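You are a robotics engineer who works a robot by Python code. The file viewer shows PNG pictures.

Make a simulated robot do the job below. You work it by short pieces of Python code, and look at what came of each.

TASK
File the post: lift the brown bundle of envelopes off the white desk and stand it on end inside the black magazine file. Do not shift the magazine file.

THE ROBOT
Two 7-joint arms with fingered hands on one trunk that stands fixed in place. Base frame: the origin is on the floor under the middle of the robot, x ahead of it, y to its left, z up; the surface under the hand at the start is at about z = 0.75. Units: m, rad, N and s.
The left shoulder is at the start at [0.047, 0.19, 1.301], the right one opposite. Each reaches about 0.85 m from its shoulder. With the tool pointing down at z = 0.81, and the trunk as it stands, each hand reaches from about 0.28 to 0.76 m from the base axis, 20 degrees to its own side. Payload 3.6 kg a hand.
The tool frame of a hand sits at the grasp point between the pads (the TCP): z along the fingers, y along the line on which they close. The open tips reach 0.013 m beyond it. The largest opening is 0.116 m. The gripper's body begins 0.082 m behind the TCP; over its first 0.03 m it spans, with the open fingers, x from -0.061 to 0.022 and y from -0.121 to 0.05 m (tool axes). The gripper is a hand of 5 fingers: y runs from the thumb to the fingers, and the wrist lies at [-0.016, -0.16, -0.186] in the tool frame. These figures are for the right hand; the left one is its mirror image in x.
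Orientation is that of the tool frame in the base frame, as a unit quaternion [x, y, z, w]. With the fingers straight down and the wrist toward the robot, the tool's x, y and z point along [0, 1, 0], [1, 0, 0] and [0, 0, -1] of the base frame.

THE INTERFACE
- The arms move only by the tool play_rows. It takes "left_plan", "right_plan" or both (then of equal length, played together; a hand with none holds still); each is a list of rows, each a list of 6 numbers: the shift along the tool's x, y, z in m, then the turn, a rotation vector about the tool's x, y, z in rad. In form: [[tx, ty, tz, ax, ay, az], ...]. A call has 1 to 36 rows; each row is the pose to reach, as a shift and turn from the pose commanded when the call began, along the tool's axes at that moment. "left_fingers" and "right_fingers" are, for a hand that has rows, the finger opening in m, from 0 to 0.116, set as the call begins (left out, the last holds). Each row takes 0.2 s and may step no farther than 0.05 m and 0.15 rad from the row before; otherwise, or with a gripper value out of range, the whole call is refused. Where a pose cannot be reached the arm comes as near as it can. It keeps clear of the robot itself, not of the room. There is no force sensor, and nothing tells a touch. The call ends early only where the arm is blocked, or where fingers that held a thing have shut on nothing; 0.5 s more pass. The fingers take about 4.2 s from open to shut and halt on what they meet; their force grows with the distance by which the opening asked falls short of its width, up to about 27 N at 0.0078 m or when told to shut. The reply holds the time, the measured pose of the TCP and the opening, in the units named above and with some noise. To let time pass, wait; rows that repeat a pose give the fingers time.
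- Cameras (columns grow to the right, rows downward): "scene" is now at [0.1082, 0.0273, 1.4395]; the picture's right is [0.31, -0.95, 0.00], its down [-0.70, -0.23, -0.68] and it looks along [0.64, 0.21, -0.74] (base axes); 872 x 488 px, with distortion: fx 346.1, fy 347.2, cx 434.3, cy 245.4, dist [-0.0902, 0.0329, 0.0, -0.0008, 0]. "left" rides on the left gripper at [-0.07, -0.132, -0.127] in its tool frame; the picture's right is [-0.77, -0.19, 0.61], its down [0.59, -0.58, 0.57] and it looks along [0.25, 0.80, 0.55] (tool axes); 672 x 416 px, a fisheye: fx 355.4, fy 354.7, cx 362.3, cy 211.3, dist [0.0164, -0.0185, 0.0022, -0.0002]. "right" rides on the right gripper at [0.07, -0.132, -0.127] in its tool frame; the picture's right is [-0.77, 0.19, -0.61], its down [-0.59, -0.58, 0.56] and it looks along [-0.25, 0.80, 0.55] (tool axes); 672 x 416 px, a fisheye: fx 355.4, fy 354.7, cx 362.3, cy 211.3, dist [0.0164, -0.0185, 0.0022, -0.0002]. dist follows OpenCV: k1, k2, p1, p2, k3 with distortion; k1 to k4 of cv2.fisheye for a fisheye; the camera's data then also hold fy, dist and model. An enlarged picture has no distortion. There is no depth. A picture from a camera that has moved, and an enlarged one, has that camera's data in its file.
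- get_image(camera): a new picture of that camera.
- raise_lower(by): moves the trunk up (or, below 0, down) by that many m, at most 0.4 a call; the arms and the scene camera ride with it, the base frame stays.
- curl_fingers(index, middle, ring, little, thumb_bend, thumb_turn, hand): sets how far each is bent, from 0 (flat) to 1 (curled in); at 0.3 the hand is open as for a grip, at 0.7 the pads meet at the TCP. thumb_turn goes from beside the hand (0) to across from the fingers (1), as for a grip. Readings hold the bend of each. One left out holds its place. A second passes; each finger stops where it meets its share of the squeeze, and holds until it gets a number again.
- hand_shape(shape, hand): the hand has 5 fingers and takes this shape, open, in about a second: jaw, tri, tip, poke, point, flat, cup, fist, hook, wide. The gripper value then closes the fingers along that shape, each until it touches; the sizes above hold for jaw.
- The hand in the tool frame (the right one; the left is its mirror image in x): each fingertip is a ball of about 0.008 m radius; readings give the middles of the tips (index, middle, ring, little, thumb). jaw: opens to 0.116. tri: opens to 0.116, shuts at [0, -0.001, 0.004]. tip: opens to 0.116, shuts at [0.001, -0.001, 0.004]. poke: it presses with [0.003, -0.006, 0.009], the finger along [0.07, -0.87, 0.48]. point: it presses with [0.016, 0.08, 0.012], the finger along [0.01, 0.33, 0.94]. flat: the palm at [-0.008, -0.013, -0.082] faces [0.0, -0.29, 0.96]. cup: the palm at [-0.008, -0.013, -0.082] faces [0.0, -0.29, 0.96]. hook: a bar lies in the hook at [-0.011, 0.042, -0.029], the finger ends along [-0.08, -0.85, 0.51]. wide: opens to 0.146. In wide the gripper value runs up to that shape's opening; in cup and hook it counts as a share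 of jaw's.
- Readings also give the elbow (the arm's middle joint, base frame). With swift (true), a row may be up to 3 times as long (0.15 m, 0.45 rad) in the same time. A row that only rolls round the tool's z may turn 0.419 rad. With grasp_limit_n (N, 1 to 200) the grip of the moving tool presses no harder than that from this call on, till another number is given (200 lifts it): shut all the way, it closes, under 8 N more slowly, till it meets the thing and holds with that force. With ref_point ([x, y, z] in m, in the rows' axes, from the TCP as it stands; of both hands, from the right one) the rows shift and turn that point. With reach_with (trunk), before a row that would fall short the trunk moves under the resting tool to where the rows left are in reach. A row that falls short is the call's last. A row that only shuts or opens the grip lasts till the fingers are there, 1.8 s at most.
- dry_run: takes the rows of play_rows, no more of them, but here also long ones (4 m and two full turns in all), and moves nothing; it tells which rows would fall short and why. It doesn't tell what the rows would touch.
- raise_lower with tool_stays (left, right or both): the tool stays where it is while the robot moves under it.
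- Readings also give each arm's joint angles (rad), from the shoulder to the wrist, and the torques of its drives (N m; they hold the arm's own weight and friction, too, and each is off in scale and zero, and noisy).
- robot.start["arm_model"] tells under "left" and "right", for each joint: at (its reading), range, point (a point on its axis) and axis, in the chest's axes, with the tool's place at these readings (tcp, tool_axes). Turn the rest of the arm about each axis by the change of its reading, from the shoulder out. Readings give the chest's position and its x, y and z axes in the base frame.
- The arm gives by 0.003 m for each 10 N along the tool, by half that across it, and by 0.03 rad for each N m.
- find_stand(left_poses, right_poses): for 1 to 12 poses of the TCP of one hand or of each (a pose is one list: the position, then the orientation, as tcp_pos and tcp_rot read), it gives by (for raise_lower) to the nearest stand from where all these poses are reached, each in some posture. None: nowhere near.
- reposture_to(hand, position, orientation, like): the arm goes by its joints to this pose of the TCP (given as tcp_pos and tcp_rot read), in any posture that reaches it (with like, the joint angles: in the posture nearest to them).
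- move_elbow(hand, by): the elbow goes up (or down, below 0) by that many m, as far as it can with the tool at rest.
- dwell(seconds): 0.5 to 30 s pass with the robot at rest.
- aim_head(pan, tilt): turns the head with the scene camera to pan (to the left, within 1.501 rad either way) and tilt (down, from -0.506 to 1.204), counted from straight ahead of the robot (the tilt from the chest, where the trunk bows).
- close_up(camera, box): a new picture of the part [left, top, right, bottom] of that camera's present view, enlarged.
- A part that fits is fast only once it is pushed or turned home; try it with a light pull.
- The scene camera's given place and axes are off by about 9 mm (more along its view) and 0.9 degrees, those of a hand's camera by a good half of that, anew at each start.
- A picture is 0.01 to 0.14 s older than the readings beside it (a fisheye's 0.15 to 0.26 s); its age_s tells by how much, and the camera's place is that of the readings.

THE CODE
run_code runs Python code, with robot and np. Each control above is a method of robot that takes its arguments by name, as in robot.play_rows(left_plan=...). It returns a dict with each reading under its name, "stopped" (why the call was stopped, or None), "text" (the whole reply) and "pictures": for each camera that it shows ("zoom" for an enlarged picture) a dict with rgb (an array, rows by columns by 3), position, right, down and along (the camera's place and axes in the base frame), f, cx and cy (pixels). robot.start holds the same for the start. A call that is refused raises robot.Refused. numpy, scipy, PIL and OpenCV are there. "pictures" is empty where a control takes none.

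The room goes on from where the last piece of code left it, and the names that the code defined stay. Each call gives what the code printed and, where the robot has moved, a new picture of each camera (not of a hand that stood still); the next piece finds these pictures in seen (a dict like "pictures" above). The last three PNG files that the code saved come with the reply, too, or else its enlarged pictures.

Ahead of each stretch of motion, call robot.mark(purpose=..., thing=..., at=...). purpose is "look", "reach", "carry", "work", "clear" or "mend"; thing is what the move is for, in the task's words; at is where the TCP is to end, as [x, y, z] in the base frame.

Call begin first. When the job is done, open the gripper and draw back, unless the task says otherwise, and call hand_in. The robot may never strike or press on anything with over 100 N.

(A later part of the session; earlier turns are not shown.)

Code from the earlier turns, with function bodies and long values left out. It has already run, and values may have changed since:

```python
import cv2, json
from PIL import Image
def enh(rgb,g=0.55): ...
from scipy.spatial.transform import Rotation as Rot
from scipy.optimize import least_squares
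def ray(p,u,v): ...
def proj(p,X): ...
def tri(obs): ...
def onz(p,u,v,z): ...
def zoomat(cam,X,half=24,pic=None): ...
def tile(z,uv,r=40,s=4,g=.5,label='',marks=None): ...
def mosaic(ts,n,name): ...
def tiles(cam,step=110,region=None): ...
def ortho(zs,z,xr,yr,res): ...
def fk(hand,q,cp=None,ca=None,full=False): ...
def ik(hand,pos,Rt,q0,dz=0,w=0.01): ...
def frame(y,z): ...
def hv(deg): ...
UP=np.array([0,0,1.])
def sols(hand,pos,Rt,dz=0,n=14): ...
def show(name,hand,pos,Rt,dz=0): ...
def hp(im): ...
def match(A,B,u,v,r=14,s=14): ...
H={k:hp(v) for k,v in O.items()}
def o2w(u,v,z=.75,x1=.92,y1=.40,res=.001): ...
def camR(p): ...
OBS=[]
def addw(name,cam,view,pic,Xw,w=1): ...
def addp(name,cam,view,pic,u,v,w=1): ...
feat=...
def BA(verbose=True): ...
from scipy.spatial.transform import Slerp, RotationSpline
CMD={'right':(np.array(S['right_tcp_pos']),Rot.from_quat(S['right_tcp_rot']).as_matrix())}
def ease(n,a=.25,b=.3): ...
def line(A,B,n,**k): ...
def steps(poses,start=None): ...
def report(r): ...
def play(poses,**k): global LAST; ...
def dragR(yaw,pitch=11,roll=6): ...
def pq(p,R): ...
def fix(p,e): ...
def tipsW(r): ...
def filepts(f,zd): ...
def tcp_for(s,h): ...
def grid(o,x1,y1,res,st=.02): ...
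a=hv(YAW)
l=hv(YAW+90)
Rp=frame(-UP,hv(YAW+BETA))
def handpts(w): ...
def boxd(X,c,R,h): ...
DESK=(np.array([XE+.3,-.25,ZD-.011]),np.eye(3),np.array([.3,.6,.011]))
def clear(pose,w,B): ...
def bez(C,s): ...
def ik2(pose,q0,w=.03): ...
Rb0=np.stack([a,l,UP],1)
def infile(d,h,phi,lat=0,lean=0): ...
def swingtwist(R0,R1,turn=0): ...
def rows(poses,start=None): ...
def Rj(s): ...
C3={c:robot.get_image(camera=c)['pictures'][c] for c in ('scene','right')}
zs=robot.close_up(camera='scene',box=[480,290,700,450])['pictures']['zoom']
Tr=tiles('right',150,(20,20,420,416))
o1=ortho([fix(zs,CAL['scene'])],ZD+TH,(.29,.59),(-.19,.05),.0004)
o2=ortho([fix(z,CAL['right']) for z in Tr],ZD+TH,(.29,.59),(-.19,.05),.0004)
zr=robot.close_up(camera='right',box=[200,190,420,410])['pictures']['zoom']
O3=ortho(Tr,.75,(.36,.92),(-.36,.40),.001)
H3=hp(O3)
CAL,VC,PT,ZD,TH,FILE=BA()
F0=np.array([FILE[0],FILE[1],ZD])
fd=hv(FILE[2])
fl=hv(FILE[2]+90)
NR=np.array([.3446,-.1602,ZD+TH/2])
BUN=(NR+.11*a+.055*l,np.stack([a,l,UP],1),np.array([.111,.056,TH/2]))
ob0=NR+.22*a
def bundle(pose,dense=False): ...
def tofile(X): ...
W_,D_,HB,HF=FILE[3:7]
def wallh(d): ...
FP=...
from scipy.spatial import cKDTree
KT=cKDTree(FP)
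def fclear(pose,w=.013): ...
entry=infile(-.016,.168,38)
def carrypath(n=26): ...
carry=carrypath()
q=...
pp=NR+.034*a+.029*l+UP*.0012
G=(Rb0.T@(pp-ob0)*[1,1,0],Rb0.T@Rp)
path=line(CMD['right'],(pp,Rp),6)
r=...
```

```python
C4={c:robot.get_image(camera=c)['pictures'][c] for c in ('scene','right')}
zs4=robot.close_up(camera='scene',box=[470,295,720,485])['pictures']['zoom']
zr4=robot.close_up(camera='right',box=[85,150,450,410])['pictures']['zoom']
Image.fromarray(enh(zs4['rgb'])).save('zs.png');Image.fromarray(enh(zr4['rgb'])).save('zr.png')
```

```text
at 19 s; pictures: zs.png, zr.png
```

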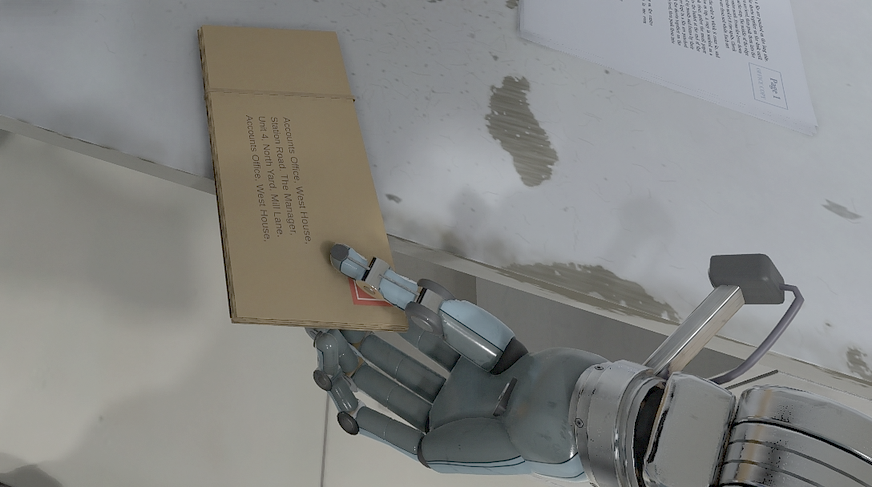

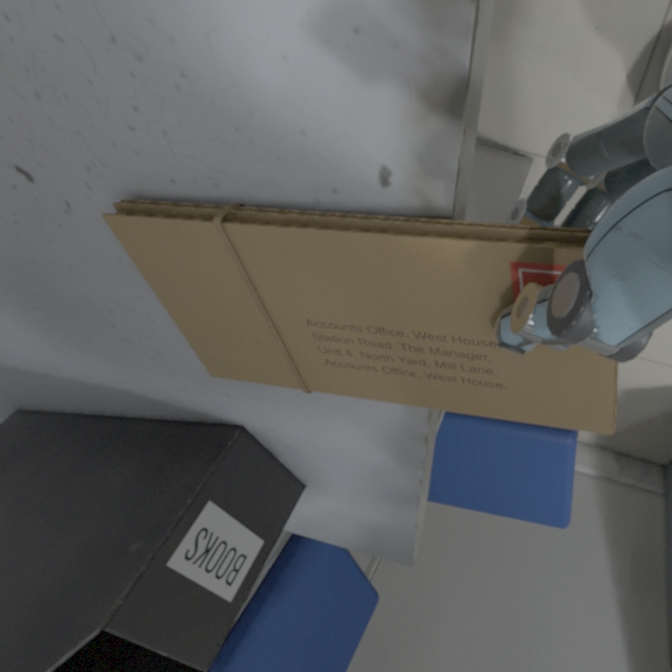

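```python
BC={'FR':(0,0,1),'FL':(0,.1095,1),'NR':(-.22,0,1),'NL':(-.22,.1095,1),'FRb':(0,0,-1),'FLb':(0,.1095,-1),'NRb':(-.22,0,-1),'NLb':(-.22,.1095,-1)}
def meas(r): return (np.array(r['right_tcp_pos']),Rot.from_quat(r['right_tcp_rot']).as_matrix())
def fitb(obs,pose):
    Rb=pose[1]@G[1].T;o=pose[0]-Rb@G[0]
    def f(x):
        R=Rot.from_rotvec(x[3:]).as_matrix()@Rb;r=[]
        for p,n,u,v in obs:
            X=o+x[:3]+R@(np.array(BC[n])*[1,1,TH/2]);c,d=ray(p,u,v);r+=list(np.cross(X-c,d)*1000)
        return r
    r=least_squares(f,np.zeros(6));R=Rot.from_rotvec(r.x[3:]).as_matrix()@Rb
    print('res mm',np.linalg.norm(r.fun.reshape(-1,3),axis=1).round(1),'shift',r.x[:3],'turn deg',np.degrees(r.x[3:]))
    return o+r.x[:3],R
s_=fix(zs4,CAL['scene']);r_=fix(zr4,CAL['right'])
ob,Rb=fitb([(s_,'FL',203,26),(s_,'FR',335,32),(s_,'NL',234,317),(r_,'FR',103,215),(r_,'FL',212,376),(r_,'NL',611,434)],meas(LAST))
pm,Rm=meas(LAST);G=(Rb.T@(pm-ob),Rb.T@Rm);print(G)
CMD['right']=(pm,Rp)
print(bundle((pm,Rm)))
entry=infile(-.016,.168,38)
carry=carrypath(24);print(steps(carry))
print([round(bundle(P_)[:,2].min()-ZD,3) for P_ in carry]);print([round(fclear(P_)[0],3) for P_ in carry])
print(robot.dry_run(right_plan=rows(carry+[infile(.03,.1,20),infile(.018,.004,0)]))['text'])
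```

```text
res mm [1.6 0.9 0.6 0.7 1.1 0.3] shift [ 0.0002 -0.0041 -0.0016] turn deg [ 2.4129  0.8736 -0.7841]
(array([-0.1855,  0.0306, -0.0004]), array([[ 0.7405,  0.0034,  0.6721],
       [-0.6713, -0.0447,  0.7399],
       [ 0.0325, -0.999 , -0.0308]]))
[[ 0.556  -0.1026  0.7466]
 [ 0.5562 -0.1031  0.7597]
 [ 0.5269  0.0044  0.7512]
 [ 0.5271  0.0039  0.7643]
 [ 0.3418 -0.1609  0.7478]
 [ 0.342  -0.1614  0.7609]
 [ 0.3127 -0.0539  0.7524]
 [ 0.3129 -0.0544  0.7655]]
(np.float64(0.027767986069526105), 0.0926148543722526)
[np.float64(0.004), np.float64(0.017), np.float64(0.036), np.float64(0.055), np.float64(0.073), np.float64(0.089), np.float64(0.102), np.float64(0.115), np.float64(0.127), np.float64(0.138), np.float64(0.147), np.float64(0.155), np.float64(0.162), np.float64(0.167), np.float64(0.171), np.float64(0.173), np.float64(0.174), np.float64(0.174), np.float64(0.174), np.float64(0.172), np.float64(0.171), np.float64(0.169), np.float64(0.168), np.float64(0.168)]
[np.float64(0.105), np.float64(0.104), np.float64(0.101), np.float64(0.096), np.float64(0.09), np.float64(0.083), np.float64(0.077), np.float64(0.075), np.float64(0.071), np.float64(0.066), np.float64(0.062), np.float64(0.057), np.float64(0.052), np.float64(0.048), np.float64(0.045), np.float64(0.044), np.float64(0.044), np.float64(0.042), np.float64(0.041), np.float64(0.041), np.float64(0.042), np.float64(0.042), np.float64(0.042), np.float64(0.041)]
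every row is in reach
right fingertips at the last pose, as now bent (base frame): [[0.563, 0.175, 0.927], [0.574, 0.181, 0.941], [0.581, 0.184, 0.957], [0.582, 0.183, 0.98], [0.58, 0.157, 0.935]]
at 19 s; pictures: scene
```

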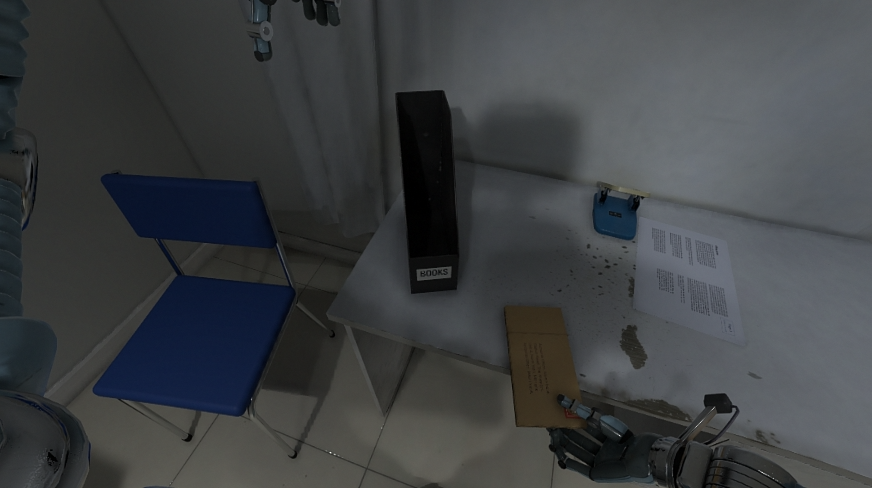

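```python
pp=pm.copy()
CcC=[pp,pp+UP*.11,entry[0]-fd*.05-fl*.09-UP*.02,entry[0]-fd*.035,entry[0]]
slC=Slerp([0,1],Rot.from_matrix([Rp,entry[1]]))
path=[(bez(CcC,.2*s),slC(.10*s**2.5).as_matrix()) for s in ease(7,.35,.35)]
print(steps(path),[round(bundle(P_)[:,2].min()-ZD,3) for P_ in path])
robot.mark(purpose='carry',thing='brown bundle of envelopes',at=[float(v) for v in infile(.018,.004,0)[0]])
r=play(path)
zs5=robot.close_up(camera='scene',box=[460,250,720,450])['pictures']['zoom']
zr5=robot.close_up(camera='right',box=[85,150,450,410])['pictures']['zoom']
Image.fromarray(enh(zs5['rgb'])).save('zs.png');Image.fromarray(enh(zr5['rgb'])).save('zr.png')
```

```text
(np.float64(0.021198157417090788), 0.051672671185189076) [np.float64(0.005), np.float64(0.019), np.float64(0.036), np.float64(0.052), np.float64(0.067), np.float64(0.077), np.float64(0.081)]
stopped None t 21.3 pos [0.3765, -0.0969, 0.8539] err [-0.0012 -0.0001 -0.0019] roterr [-0.0011  0.0059 -0.0005]
  right_gripper_width 0.0082
  right_bend [0.71, 0.71, 0.71, 0.72, 0.65, 1.0]
  right_fingertips [[0.0086, 0.0066, 0.0038], [-0.0101, 0.0063, 0.0033], [-0.0271, 0.0049, -0.0018], [-0.0432, 0.0033, -0.0174], [-0.0004, -0.0196, 0.0041]]
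  right_joint angles [0.84, 1.443, -1.475, 2.279, -2.121, 0.253, 0.183]
  right_joint torques [6.12, 10.56, 7.38, 4.72, -0.34, -1.82, -0.29]
  right_elbow [0.1756, -0.4781, 1.1713]
  chest position [0.0255, -0.0003, 1.1935]
at 21 s; pictures: scene, right, zs.png, zr.png
```

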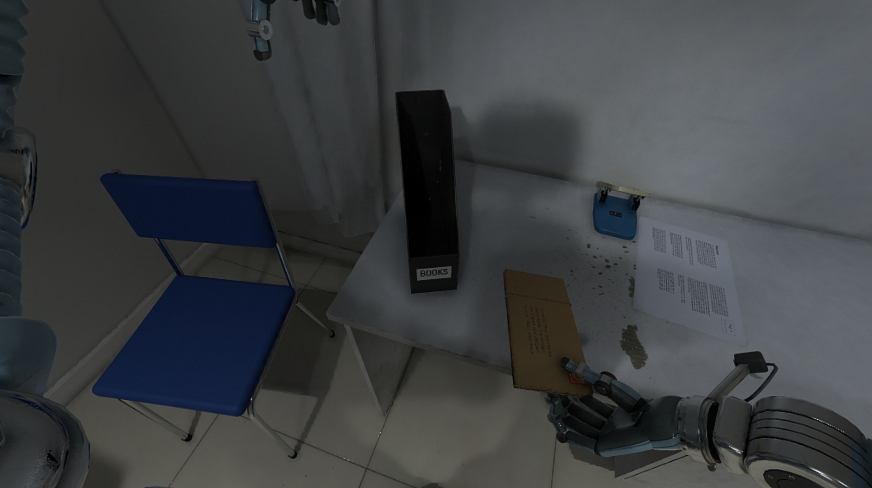

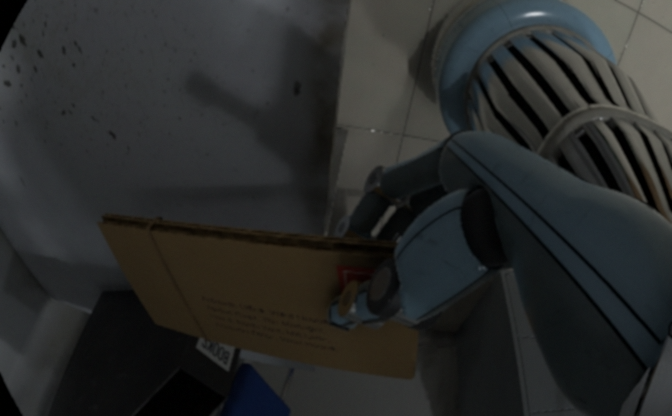

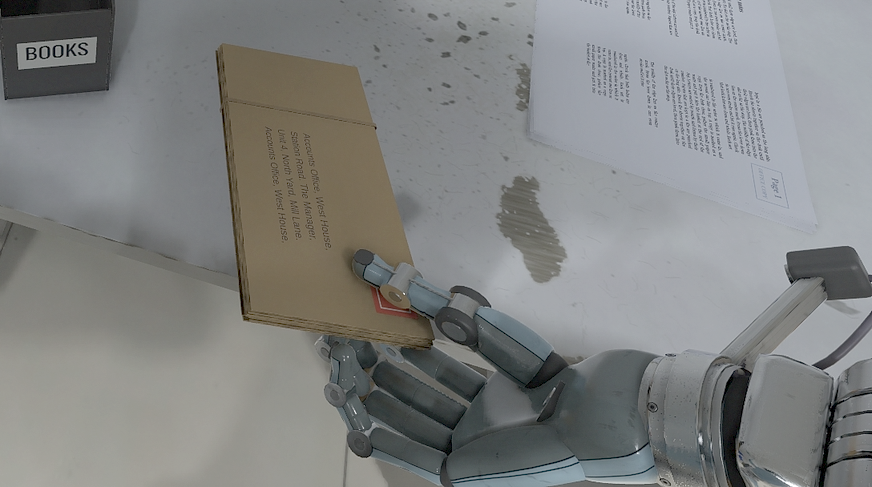

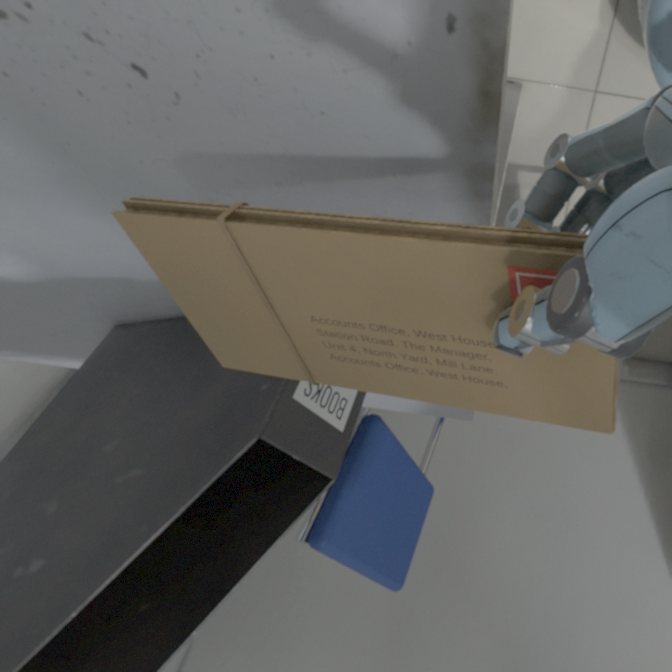

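```python
path=[(bez(CcC,.2+.8*s),slC(min(1,.10+.9*t)).as_matrix()) for s,t in zip(ease(18,.2,.15),ease(18,.2,.25))]
print(steps(path),[round(float(fclear(P_)[0]),3) for P_ in path])
d=robot.dry_run(right_plan=rows(path+[infile(.03,.1,20),infile(.018,.004,0)]))['text'];print(d)
if 'every row' in d: r=play(path)
C6={c:robot.get_image(camera=c)['pictures'][c] for c in ('scene','right','left')}
uv=proj(C6['scene'],bundle(meas(LAST)));print(uv)
zs6=robot.close_up(camera='scene',box=[370,80,560,300])['pictures']['zoom']
zr6=robot.close_up(camera='right',box=[85,150,450,410])['pictures']['zoom']
zl6=robot.close_up(camera='left',box=[400,140,672,416])['pictures']['zoom']
Image.fromarray(enh(zs6['rgb'])).save('zs.png');Image.fromarray(enh(zr6['rgb'])).save('zr.png');Image.fromarray(enh(zl6['rgb'])).save('zl.png')
```

```text
(np.float64(0.029871426166755154), 0.09966351453174031) [0.084, 0.08, 0.076, 0.073, 0.068, 0.063, 0.058, 0.052, 0.048, 0.045, 0.044, 0.043, 0.041, 0.041, 0.042, 0.042, 0.042, 0.041]
every row is in reach
right fingertips at the last pose, as now bent (base frame): [[0.563, 0.175, 0.927], [0.574, 0.181, 0.941], [0.582, 0.183, 0.957], [0.582, 0.181, 0.98], [0.58, 0.155, 0.934]]
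stopped None t 25.2 pos [0.4278, 0.1078, 1.0787] err [-0.0004  0.0007 -0.0016] roterr [ 0.     -0.0016  0.0016]
  right_gripper_width 0.0081
  right_bend [0.71, 0.71, 0.71, 0.72, 0.65, 1.0]
  right_fingertips [[0.0086, 0.0066, 0.0038], [-0.0101, 0.0068, 0.0049], [-0.0271, 0.0049, -0.0018], [-0.0432, 0.0033, -0.0174], [-0.0004, -0.0183, 0.0039]]
  right_joint angles [1.487, 1.082, -1.663, 2.334, -1.002, -0.408, 0.862]
  right_joint torques [8.64, 4.86, 10.58, 2.56, -0.8, -1.9, 0.06]
  right_elbow [0.3129, -0.3844, 1.2249]
  chest position [0.0257, -0.0001, 1.1939]
[[433.9547 241.6469]
 [441.684  240.9901]
 [428.0723 177.0576]
 [435.6799 176.5262]
 [448.691  222.4151]
 [461.0704 221.423 ]
 [438.8721 120.6719]
 [450.8832 120.0236]]
at 25 s; pictures: scene, right, zs.png, zr.png, zl.png
```

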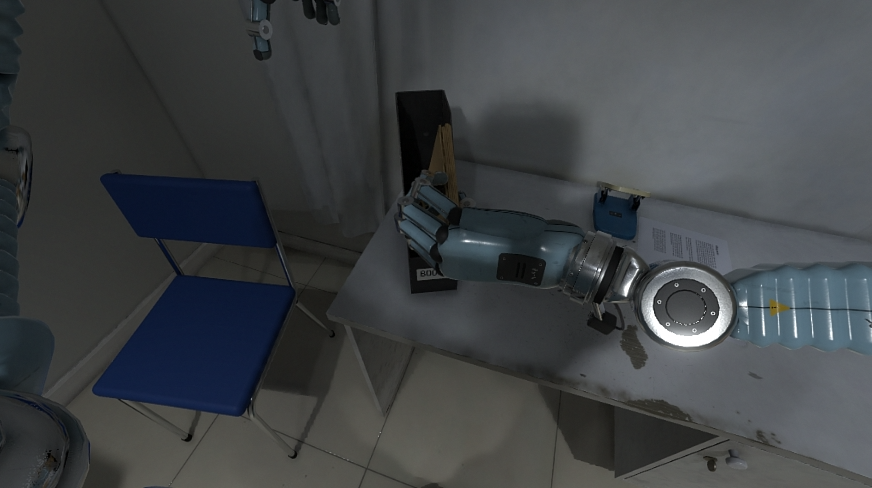

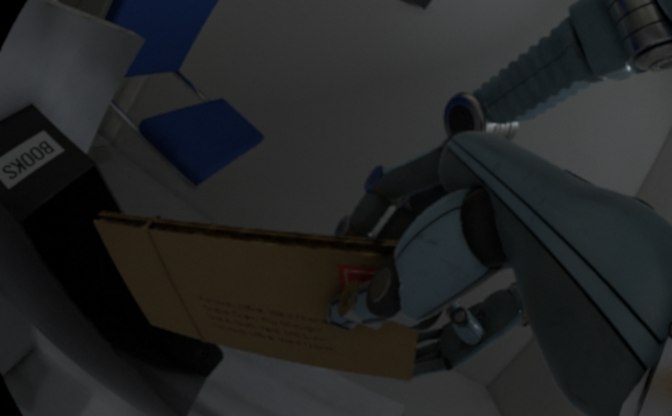

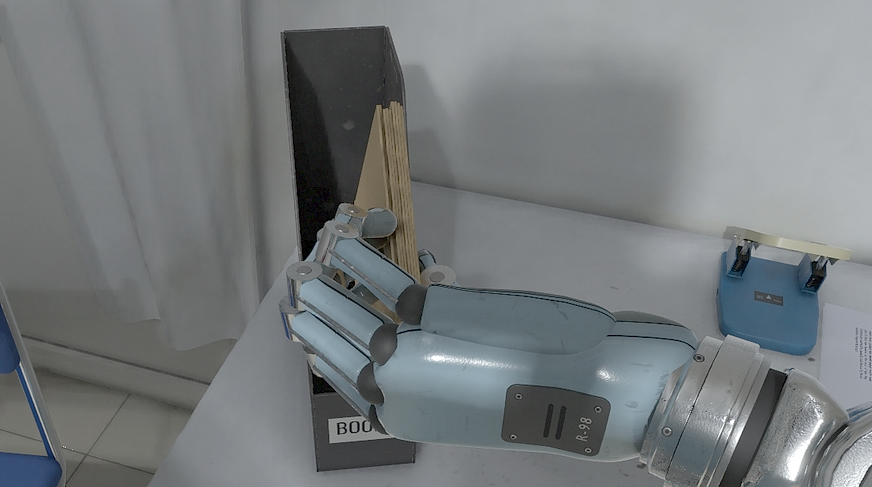

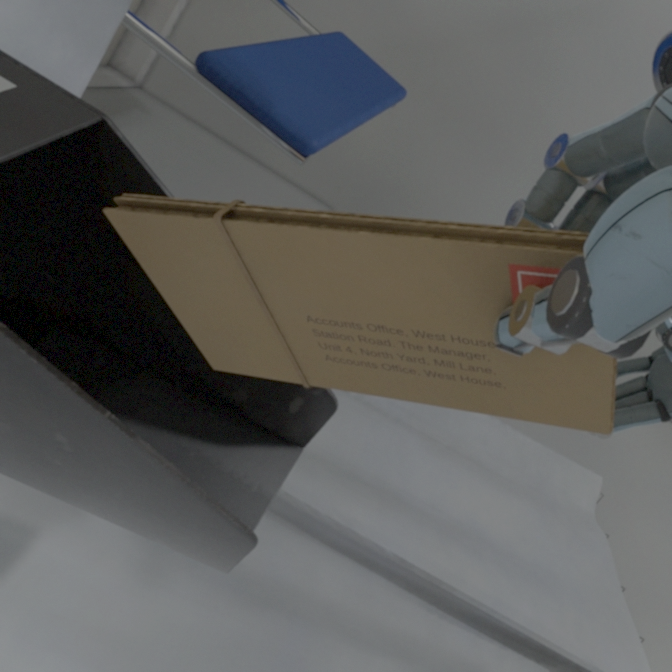

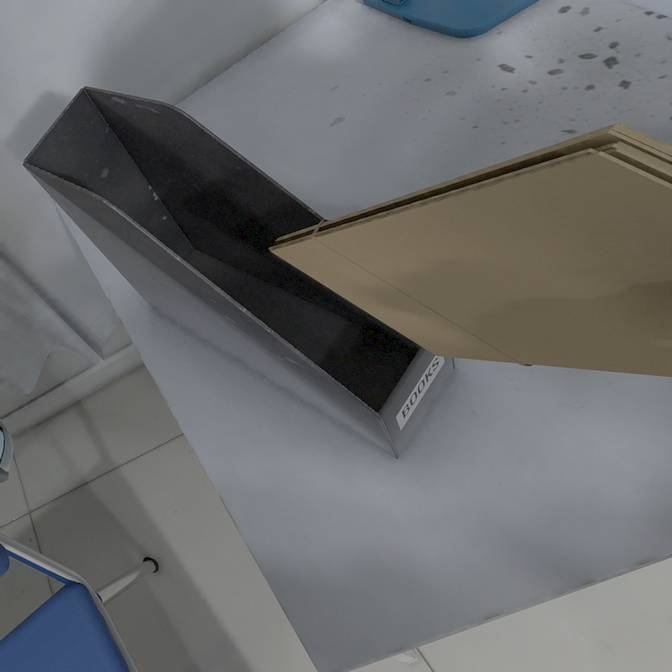

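```python
s_=fix(zs6,CAL['scene']);r_=fix(zr6,CAL['right']);l_=fix(zl6,CAL['left'])
pm,Rm=meas(LAST)
ob,Rb=fitb([(r_,'FR',102,209),(r_,'FL',213,370),(r_,'NL',611,434),(s_,'NL',401,101),(s_,'NLb',378,105),(l_,'FLb',269,249),(l_,'FRb',435,355),(l_,'NLb',595,150),(l_,'NL',620,124)],(pm,Rm))
G=(Rb.T@(pm-ob),Rb.T@Rm);print(G);print(tofile(bundle((pm,Rm))))
for nm,uv,x in (('DIP',(516,212),.018),('PIP',(557,150),.019),('IP',(521,314),.011),('MCP',(566,291),.014)):
    c,d=ray(r_,*uv);c=Rm.T@(c-pm);d=Rm.T@d;print(nm,c+d*(x-c[0])/d[0])
print('FTL',proj(r_,PT['fFTL']),'seen (103,116); BTR',proj(r_,PT['fBTR']),'seen (228,572)')
for nm,p,uv,s in (('kneeR',r_,(256,540),-1),('kneeL',r_,(337,398),1),('slopeR',r_,(0,323),-1),('slopeR',r_,(150,456),-1),('slopeL',r_,(166,191),1),('slopeL',l_,(300,352),1),('slopeL',l_,(200,277),1)):
    c,d=ray(p,*uv);t=(s*W_/2-(c-F0)@fl)/(d@fl);X=tofile(c+d*t)[0];print(nm,X,wallh(X[0]))
for n_ in ('fFBL','fFTL','fBTL','fBTR'): print(n_,proj(l_,PT[n_]),proj(s_,PT[n_]))
```

```text
res mm [1.4 0.7 1.7 0.2 1.8 1.1 1.3 1.5 1.7] shift [ 0.0006 -0.0017  0.0001] turn deg [0.5225 0.0847 0.5911]
(array([-0.1852,  0.0311, -0.0046]), array([[ 0.7384,  0.0166,  0.6742],
       [-0.6732, -0.0421,  0.7383],
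       [ 0.0407, -0.999 , -0.0199]]))
[[-0.0161  0.0057  0.1667]
 [-0.0159 -0.0074  0.1666]
 [ 0.0711  0.0061  0.2354]
 [ 0.0713 -0.007   0.2353]
 [-0.1534  0.0026  0.3411]
 [-0.1532 -0.0105  0.341 ]
 [-0.0662  0.003   0.4098]
 [-0.066  -0.0101  0.4097]]
DIP [ 0.018   0.0301 -0.0044]
PIP [ 0.019   0.0535 -0.0292]
IP [ 0.011  -0.0325 -0.021 ]
MCP [ 0.014  -0.0417 -0.0492]
FTL [[ 96.6584 115.0101]] seen (103,116); BTR [[225.069  572.4991]] seen (228,572)
kneeR [ 0.1468 -0.0467  0.3096] 0.30413293947750775
kneeL [0.1432 0.0467 0.3073] 0.29933601127144444
slopeR [ 0.023  -0.0467  0.1649] 0.14291566104111453
slopeR [ 0.0911 -0.0467  0.2362] 0.2315390111982122
slopeL [0.0264 0.0467 0.1544] 0.14728530246047492
slopeL [0.0418 0.0467 0.1739] 0.16729561527693199
slopeL [0.0991 0.0467 0.2342] 0.24198706076085247
fFBL [[398.3661 457.972 ]] [[317.1291 471.6926]]
fFTL [[381.0853 417.7939]] [[310.7826 394.6602]]
fBTL [[ 23.4784 162.8403]] [[280.8927  30.3117]]
fBTR [[85.0673 85.3684]] [[387.5527  25.3161]]
at 25 s; pictures: none, as the robot has not moved
```

```python
def overlay(z,cam,g=.45,extra=None,kn=.148):
    p=fix(z,CAL[cam]);im=enh(z['rgb'],g).copy()
    for s in(-1,1):
        prof=np.array([(0,0),(0,HF),(kn,HB),(D_,HB)])
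        for A,B in zip(prof,prof[1:]):
            for t in np.linspace(0,1,16):
                d,h=A+(B-A)*t;u,v=proj(p,F0+fd*d+UP*h+fl*s*W_/2)[0];cv2.circle(im,(int(round(u)),int(round(v))),1,(255,0,0),-1)
    if extra is not None:
        for u,v in proj(p,extra): cv2.circle(im,(int(round(u)),int(round(v))),2,(0,255,0),-1)
    return im
zz=robot.close_up(camera='right',box=[0,90,260,416])['pictures']['zoom']
Image.fromarray(overlay(zz,'right')).save('zr.png');Image.fromarray(overlay(zl6,'left')).save('zl.png')
```

```text
at 25 s; pictures: zr.png, zl.png
```

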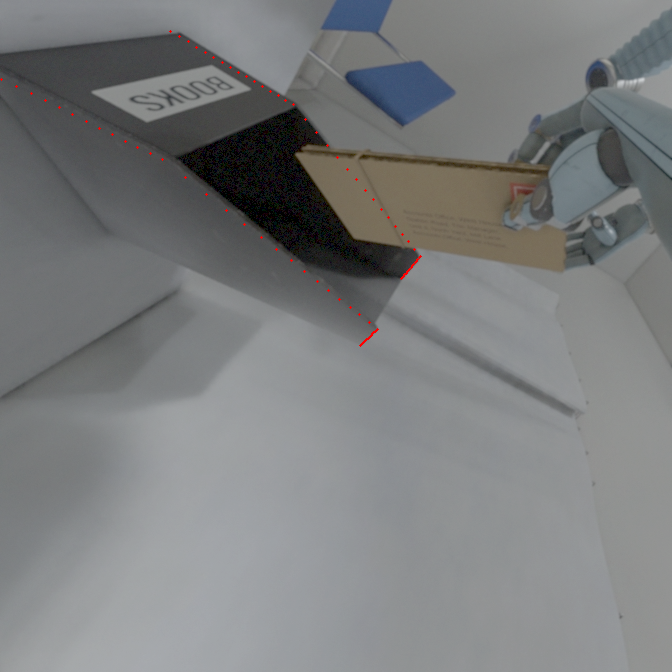

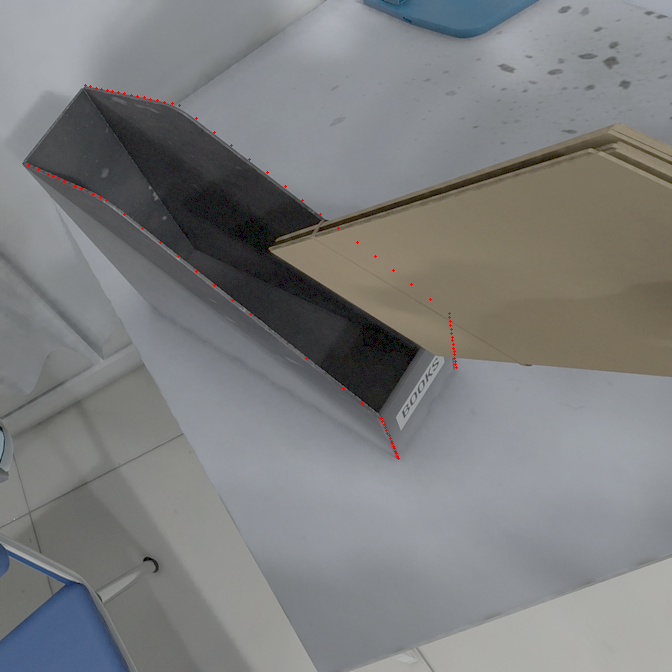

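```python
F0=np.array([FILE[0],FILE[1],ZD])+fl*.001
def wallh(d): return np.minimum(HB,HF+.002+d*(HB-HF)/.148)
FP=np.array([(d_,s*(W_/2-.0015),h) for s in(-1,1) for d_ in np.arange(0,D_,.002) for h in np.arange(wallh(d_),0,-.004)]+[(.0015,y,h) for y in np.arange(-W_/2,W_/2,.004) for h in np.arange(HF,0,-.004)]);KT=cKDTree(FP)
def handpts(w):
    e=(w-.008)/2+(.005 if w>.015 else 0);P_=[]
    for x,dz in ((.010,0),(-.01,0),(-.028,-.005),(-.044,-.021)):
        ch=np.array([(x,.0066+e,.005+dz,.008),(x,.030+e*.85,-.004-e*.2+dz,.0095),(x,.0535+e*.45,-.029-e*.2+dz*.6,.011),(x,.035,-.075,.015)])
        for A,B in zip(ch,ch[1:]): P_+=[A+(B-A)*t for t in (0,.33,.66,1)]
    t_=max(.018,w/2+.008);ch=np.array([(0,-t_,.004,.011),(0,-t_-.0145,-.021,.013),(0,-t_*.6-.031,-.049,.016),(0,-.07,-.1,.022)])
    for A,B in zip(ch,ch[1:]): P_+=[A+(B-A)*t for t in (0,.33,.66,1)]
    return np.array(P_+[(-.016,-.16,-.186,.055),(.07,-.132,-.127,.03)])
for dc in (.010,.013,.016):
    for lat in (0,-.004,-.008,-.012):
        P_=infile(dc,.003,0,lat);print(dc,lat,np.round(fclear(P_,.008),4),np.round(fclear(P_,.034)[1],4))
```

```text
0.01 0 [0.007 0.007] 0.0033
0.01 -0.004 [0.007  0.0095] 0.005
0.01 -0.008 [0.007  0.0108] 0.0055
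0.01 -0.012 [0.007  0.0078] 0.0019
0.013 0 [0.01   0.0051] 0.0015
0.013 -0.004 [0.01   0.0079] 0.0028
0.013 -0.008 [0.01   0.0094] 0.0038
0.013 -0.012 [0.01   0.0062] 0.001
0.016 0 [0.013  0.0033] -0.0008
0.016 -0.004 [0.013  0.0064] 0.0008
0.016 -0.008 [0.013  0.0082] 0.0023
0.016 -0.012 [0.013  0.0048] -0.0005
at 25 s; pictures: none, as the robot has not moved
```

```python
CMD['right']=(pm*.7+CMD['right'][0]*.3,CMD['right'][1])
Cq=[(-.016,.1667,38.2,-.002),(.022,.15,30,-.003),(.036,.11,12,-.005),(.016,.06,0,-.006),(.013,.0045,0,-.006)]
st=infile(*Cq[0]);dp=CMD['right'][0]-st[0];dr=Rot.from_matrix(CMD['right'][1]@st[1].T).as_rotvec();print(dp,dr)
path=[]
for s in ease(20,.2,.45):
    P_=infile(*bez(Cq,s));k=max(0,1-s/.4);path.append((P_[0]+dp*k,Rot.from_rotvec(dr*k).as_matrix()@P_[1]))
cs=np.array([fclear(P_,.008) for P_ in path]);print(steps(path));print(cs.T.round(3));print(tofile(np.array([P_[0] for P_ in path])).T.round(3))
d=robot.dry_run(right_plan=rows(path))['text'];print(d)
if 'every row' in d and cs.min()>.008:
    robot.mark(purpose='carry',thing='brown bundle of envelopes',at=[float(v) for v in path[-1][0]])
    r=play(path)
    zs7=robot.close_up(camera='scene',box=[370,80,560,300])['pictures']['zoom']
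    zr7=robot.close_up(camera='right',box=[85,150,450,410])['pictures']['zoom']
    zl7=robot.close_up(camera='left',box=[400,140,672,416])['pictures']['zoom']
    for z,c in ((zs7,'scene'),(zr7,'right'),(zl7,'left')): Image.fromarray(overlay(z,c,.5,bundle(meas(LAST)))).save('z7'+c+'.png')
```

```text
[ 0.001  -0.0024  0.0004] [0.0077 0.0046 0.0103]
(np.float64(0.016376947251457243), 0.05965066612290826)
[[0.037 0.035 0.035 0.034 0.031 0.026 0.021 0.019 0.017 0.016 0.015 0.014 0.013 0.012 0.011 0.011 0.011 0.01  0.01  0.01 ]
 [0.197 0.19  0.178 0.164 0.149 0.134 0.119 0.103 0.089 0.074 0.061 0.048 0.038 0.029 0.023 0.018 0.015 0.012 0.01  0.01 ]]
[[-0.103 -0.094 -0.08  -0.065 -0.049 -0.034 -0.019 -0.006  0.006  0.016  0.025  0.032  0.037  0.041  0.043  0.044  0.044  0.044  0.044  0.044]
 [ 0.     0.     0.     0.     0.     0.     0.     0.    -0.    -0.    -0.001 -0.001 -0.001 -0.001 -0.001 -0.001 -0.001 -0.001 -0.001 -0.001]
 [ 0.332  0.331  0.329  0.326  0.322  0.317  0.31   0.302  0.292  0.282  0.27   0.257  0.244  0.231  0.219  0.209  0.201  0.195  0.191  0.19 ]]
every row is in reach
right fingertips at the last pose, as now bent (base frame): [[0.56, 0.172, 0.928], [0.572, 0.178, 0.942], [0.578, 0.18, 0.958], [0.579, 0.179, 0.982], [0.576, 0.153, 0.935]]
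stopped stopped in row 16 (right hand): the arm was blocked; the commanded pose is now the measured one t 28.6 pos [0.5649, 0.1703, 1.0091] err [-0.0003  0.0017  0.0721] roterr [ 0.0522 -0.0598 -0.0008]
  right_gripper_width 0.004
  right_bend [0.7, 0.7, 0.72, 0.72, 0.65, 1.0]
  right_fingertips [[0.0091, 0.0063, 0.0049], [-0.0101, 0.0068, 0.0049], [-0.0267, 0.0014, -0.0026], [-0.0432, 0.0033, -0.0174], [-0.0049, -0.018, 0.0035]]
  right_joint angles [1.508, 0.686, -1.438, 1.51, -0.719, 0.353, 1.14]
  right_joint torques [10.15, 4.98, 8.44, 0.38, 0.0, -0.1, 0.27]
  right_elbow [0.3682, -0.2784, 1.1947]
  chest position [0.0259, 0.0, 1.1935]
t: 28.6
left_tcp_pos: [0.5099, 0.3143, 1.2248]
left_tcp_rot: [0.707, 0.707, 0.001, 0.0]
left_gripper_width: 0.116
left_shape: jaw
left_bend: [0.3, 0.3, 0.3, 0.3, 0.3, 0.98]
left_fingertips: [[-0.0085, 0.0661, 0.0043], [0.0095, 0.0657, 0.0055], [0.0274, 0.0659, 0.0004], [0.0435, 0.0661, -0.0203], [-0.0009, -0.067, 0.0039]]
left_joint angles: [0.948, 1.295, 0.066, 1.96, 1.222, -1.775, 0.583]
left_joint torques: [12.41, 7.86, 5.6, -0.22, -0.69, 1.45, -0.03]
left_elbow: [0.2157, 0.4627, 1.1895]
right_tcp_pos: [0.5649, 0.1703, 1.0091]
right_tcp_rot: [-0.208, 0.874, 0.103, 0.426]
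right_gripper_width: 0.004
right_shape: jaw
right_bend: [0.7, 0.7, 0.72, 0.72, 0.65, 1.0]
right_fingertips: [[0.0091, 0.0063, 0.0049], [-0.0101, 0.0068, 0.0049], [-0.0267, 0.0014, -0.0026], [-0.0432, 0.0033, -0.0174], [-0.0049, -0.018, 0.0035]]
right_joint angles: [1.508, 0.686, -1.438, 1.51, -0.719, 0.353, 1.14]
right_joint torques: [10.15, 4.98, 8.44, 0.38, 0.0, -0.1, 0.27]
right_elbow: [0.3682, -0.2784, 1.1947]
right joints allow a turn about the tool's z of: [2.094, -2.094]
trunk travel left (down, up): [-0.388, 0.375]
chest position: [0.0259, 0.0, 1.1935]
chest axes: [[0.9961, 0.0013, -0.0882], [-0.0013, 1.0, -0.0002], [0.0882, 0.0003, 0.9961]]
head pan, tilt: [0.314, 0.829]
stopped in row 16 (right hand): the arm was blocked; the commanded pose is now the measured one
at 29 s; pictures: scene, right, z7scene.png, z7right.png, z7left.png
```

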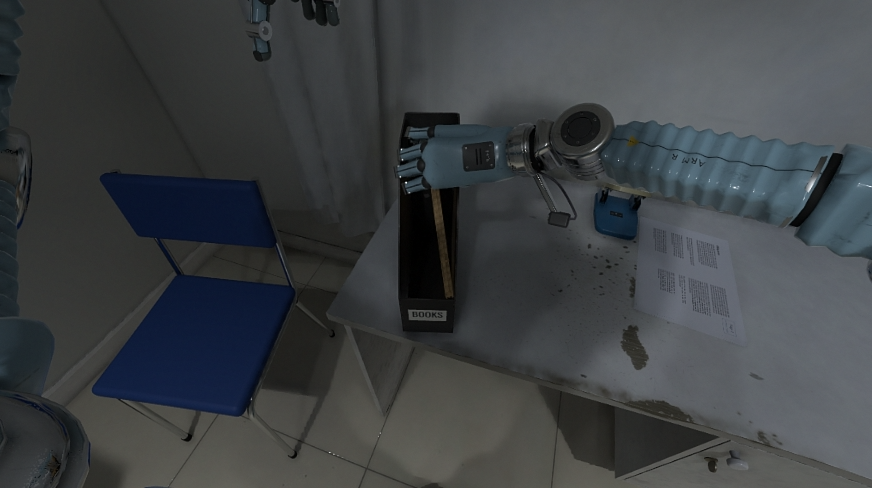

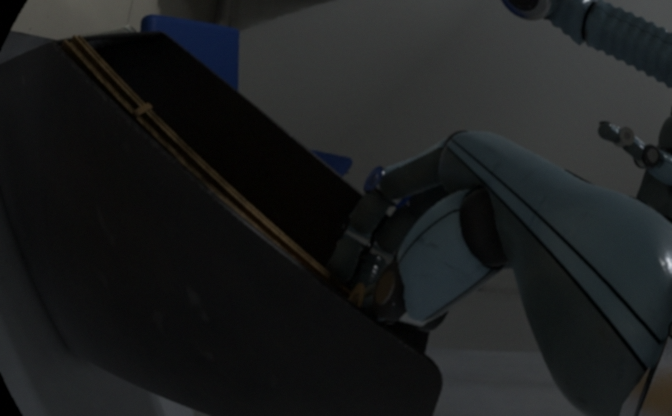

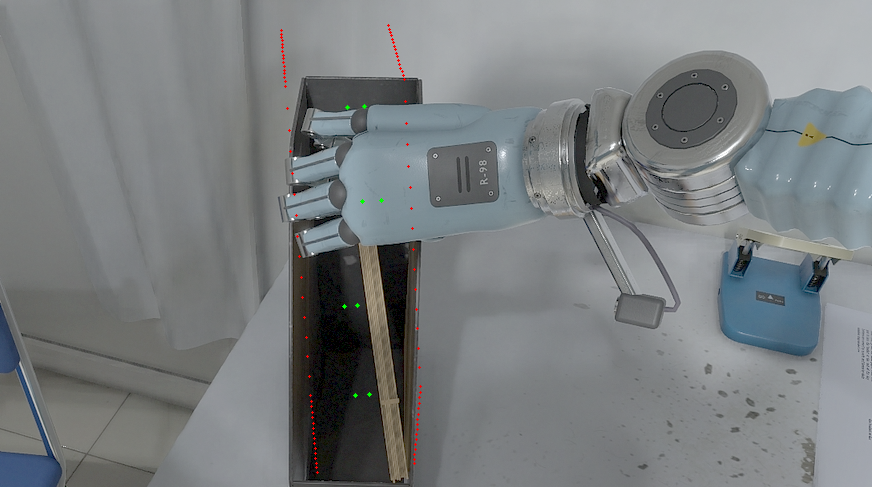

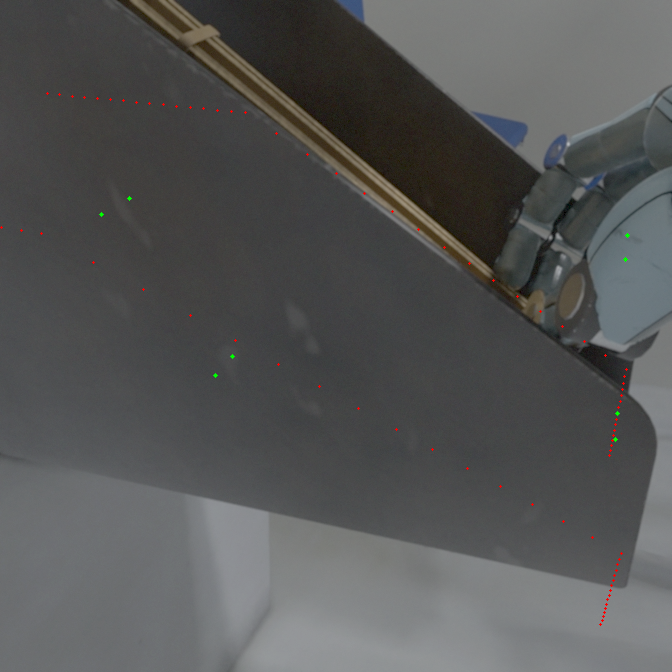

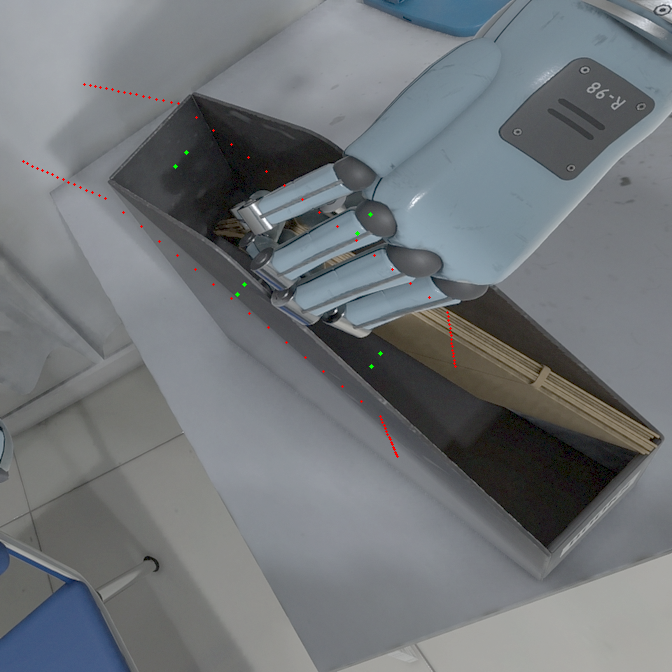

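```python
CMD['right']=meas(LAST)
FILE0=FILE.copy();F00=F0.copy();fd0=fd.copy();fl0=fl.copy()
zs8=robot.close_up(camera='scene',box=[370,100,500,345])['pictures']['zoom']
zs8b=robot.close_up(camera='scene',box=[385,260,475,345])['pictures']['zoom']
zl8=robot.close_up(camera='left',box=[470,180,600,310])['pictures']['zoom']
zr8=robot.close_up(camera='right',box=[300,150,480,370])['pictures']['zoom']
zr8b=robot.close_up(camera='right',box=[30,10,230,200])['pictures']['zoom']
mosaic([enh(zs8['rgb'],.45),enh(zs8b['rgb'],.45)],1,'a.png');Image.fromarray(enh(zl8['rgb'],.45)).save('b.png');mosaic([enh(zr8['rgb'],.45),enh(zr8b['rgb'],.45)],2,'c.png')
```

```text
at 29 s; pictures: a.png, b.png, c.png
```

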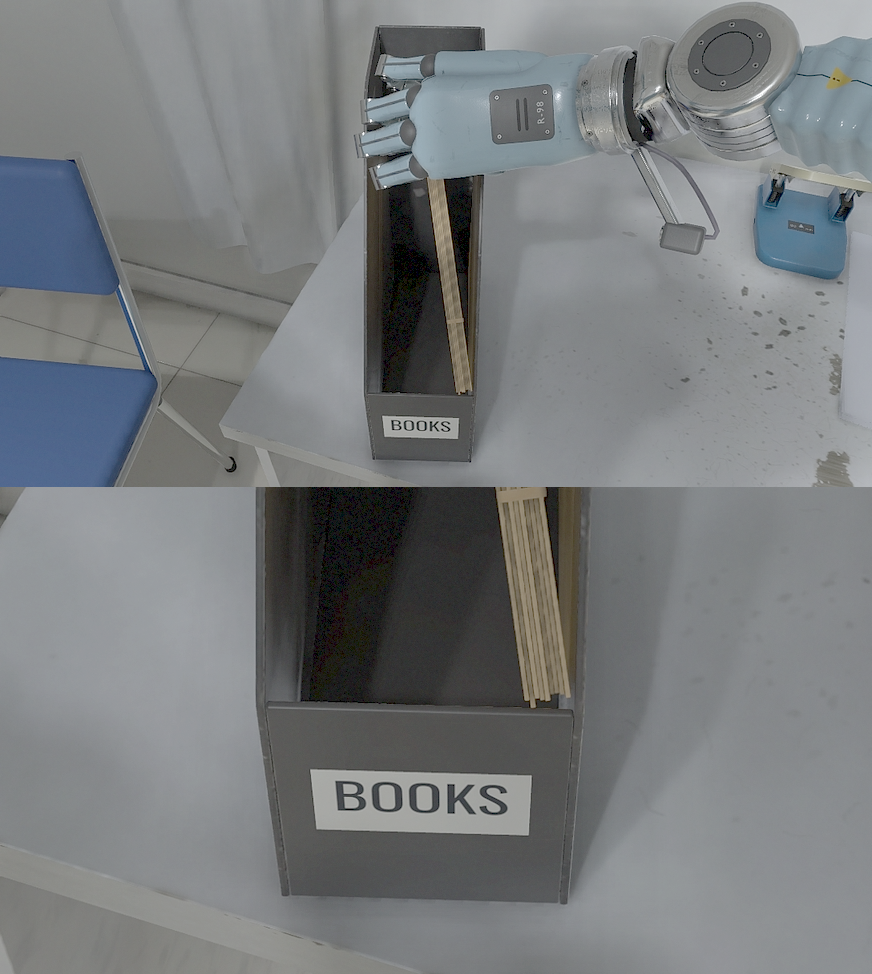

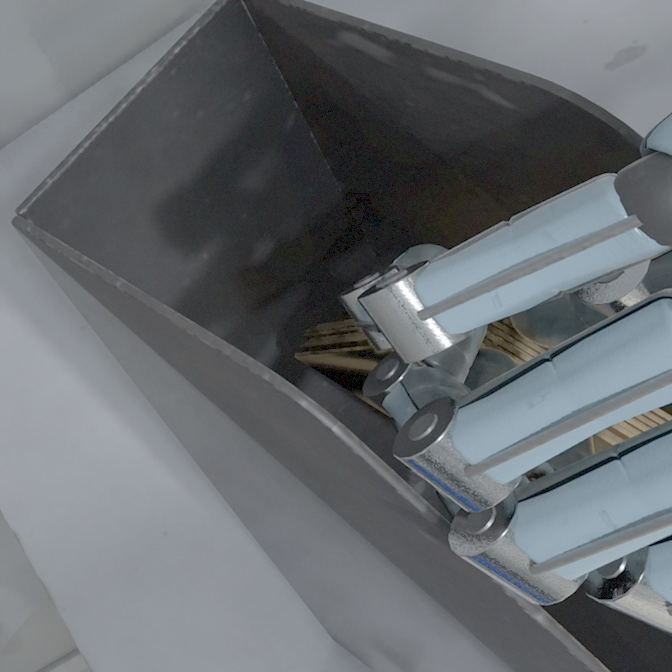

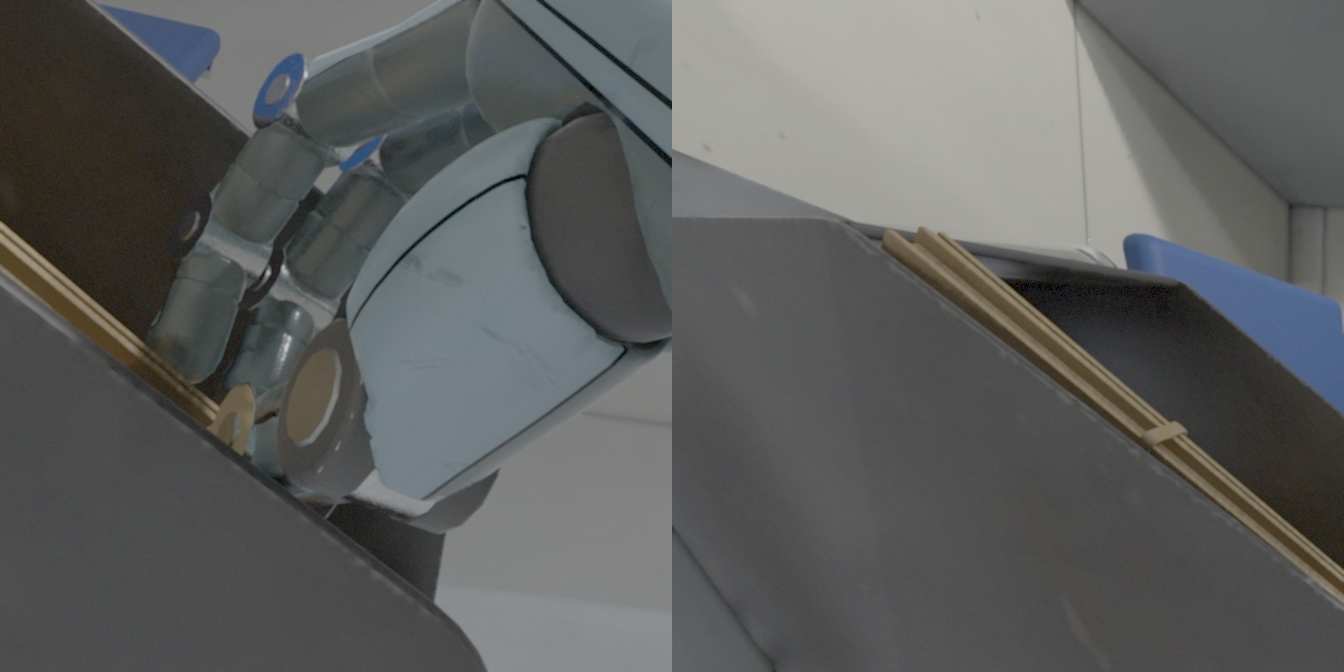

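```python
FC={'FBL':(0,.5,0),'FBR':(0,-.5,0),'FTL':(0,.5,HF),'FTR':(0,-.5,HF),'BTL':(D_,.5,HB),'BTR':(D_,-.5,HB),'BBL':(D_,.5,0),'BBR':(D_,-.5,0)}
def fitf(obs,free=False):
    def pose(x): return np.array([x[0],x[1],ZD+(x[3] if free else 0)]),Rot.from_euler('ZYX',[x[2],*(x[4:6] if free else (0,0))],degrees=True).as_matrix()
    def f(x):
        o,R=pose(x);r=[]
        for p,n,u,v in obs:
            X=o+R@(np.array(FC[n])*[1,W_,1]);c,d=ray(p,u,v);r+=list(np.cross(X-c,d)*1000)
        return r
    r=least_squares(f,[.5,.14,24]+([0,0,0] if free else []));print('file',r.x,'res',np.linalg.norm(r.fun.reshape(-1,3),axis=1).round(1));return r.x
sa=fix(zs8,CAL['scene']);sb=fix(zs8b,CAL['scene']);l7=fix(zl7,CAL['left']);l8=fix(zl8,CAL['left']);rb=fix(zr8b,CAL['right'])
ob_=[(sa,'BTL',375,25),(sa,'BTR',484,28),(sb,'FTL',257,222),(sb,'FTR',584,231),(sb,'FBL',281,409),(sb,'FBR',567,417),(l7,'BTL',108,180),(l7,'BTR',193,93),(l7,'FTL',549,552),(l7,'FTR',664,437),(l7,'FBL',540,582)]
FN=fitf(ob_);fitf(ob_,True)
s6=fix(zs6,CAL['scene']);l6=fix(zl6,CAL['left'])
FO=fitf([(s6,'BTL',281,31),(s6,'BTR',387,25.5),(s6,'FBL',317,471.5),(s6,'FBR',414,463),(l6,'BTL',22.5,163),(l6,'BTR',85,86),(l6,'FTL',379,416),(l6,'FBL',396,458)])
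print(FILE0[:3])
pm,Rm=meas(LAST)
ob,Rb=fitb([(sb,'FR',569,210),(sb,'FRb',525,213),(rb,'FR',212,245),(l7,'FRb',652,455),(l7,'FLb',478,398),(l8,'NLb',295,356)],(pm,Rm))
G1=(Rb.T@(pm-ob),Rb.T@Rm);print(G1)
Gold=G;G=G1
F0=np.array([FN[0],FN[1],ZD]);fd=hv(FN[2]);fl=hv(FN[2]+90)
print('bundle in file frame\n',tofile(bundle((pm,Rm))));print('tcp',tofile(pm));print('tips in bundle frame\n',(tipsW(LAST)-ob)@Rb);print('tips in file\n',tofile(tipsW(LAST)))
print(fclear((pm,Rm),.008))
def edges(B):
    E=[(0,2),(0,4),(2,6),(4,6),(1,3),(1,5),(3,7),(5,7)];return np.array([B[i]+(B[j]-B[i])*t for i,j in E for t in np.linspace(0,1,7)])
Eb=edges(bundle((pm,Rm)))
for z,c in ((zs8,'scene'),(zr7,'right'),(zl7,'left')): Image.fromarray(overlay(z,c,.5,Eb)).save('z7'+c+'.png')
```

```text
file [ 0.4302  0.132  16.4914] res [2.  1.  0.8 0.7 2.4 2.1 1.1 1.8 1.8 1.3 2.3]
file [ 0.4299  0.1327 17.1125  0.001  -0.3353  0.587 ] res [0.4 0.7 1.1 0.4 2.  1.8 1.1 2.4 1.3 1.3 1.6]
file [ 0.5253  0.1513 24.4886] res [0.8 0.4 0.4 0.7 0.4 0.7 1.1 0.9]
[ 0.525   0.1507 24.5156]
res mm [0.8 0.7 3.2 3.4 0.7 1.1] shift [-0.108  -0.0659  0.0465] turn deg [-27.5522  46.2787  -3.4322]
(array([-0.2002, -0.0142, -0.0049]), array([[ 0.9803, -0.0175, -0.1969],
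       [ 0.1934, -0.1211,  0.9736],
       [-0.0409, -0.9925, -0.1154]]))
bundle in file frame
 [[ 0.0004 -0.0303  0.1205]
 [ 0.0019 -0.0433  0.1218]
 [ 0.0736 -0.0304  0.037 ]
 [ 0.075  -0.0433  0.0383]
 [ 0.1654  0.0034  0.2651]
 [ 0.1669 -0.0096  0.2664]
 [ 0.2386  0.0033  0.1816]
 [ 0.2401 -0.0096  0.183 ]]
tcp [[ 0.14   -0.0015  0.2618]]
tips in bundle frame
 [[-0.1924 -0.0085 -0.0121]
 [-0.2112 -0.0122 -0.0118]
 [-0.2259 -0.0221 -0.0049]
 [-0.2392 -0.0399 -0.0044]
 [-0.2054 -0.0096  0.0128]]
tips in file
 [[ 0.1372  0.0044  0.2516]
 [ 0.1487  0.0069  0.2668]
 [ 0.154   0.0024  0.2844]
 [ 0.1521  0.0039  0.3066]
 [ 0.149  -0.0182  0.2634]]
(np.float64(0.00037612035581829385), np.float64(-0.011071358965578952))
at 29 s; pictures: z7scene.png, z7right.png, z7left.png
```

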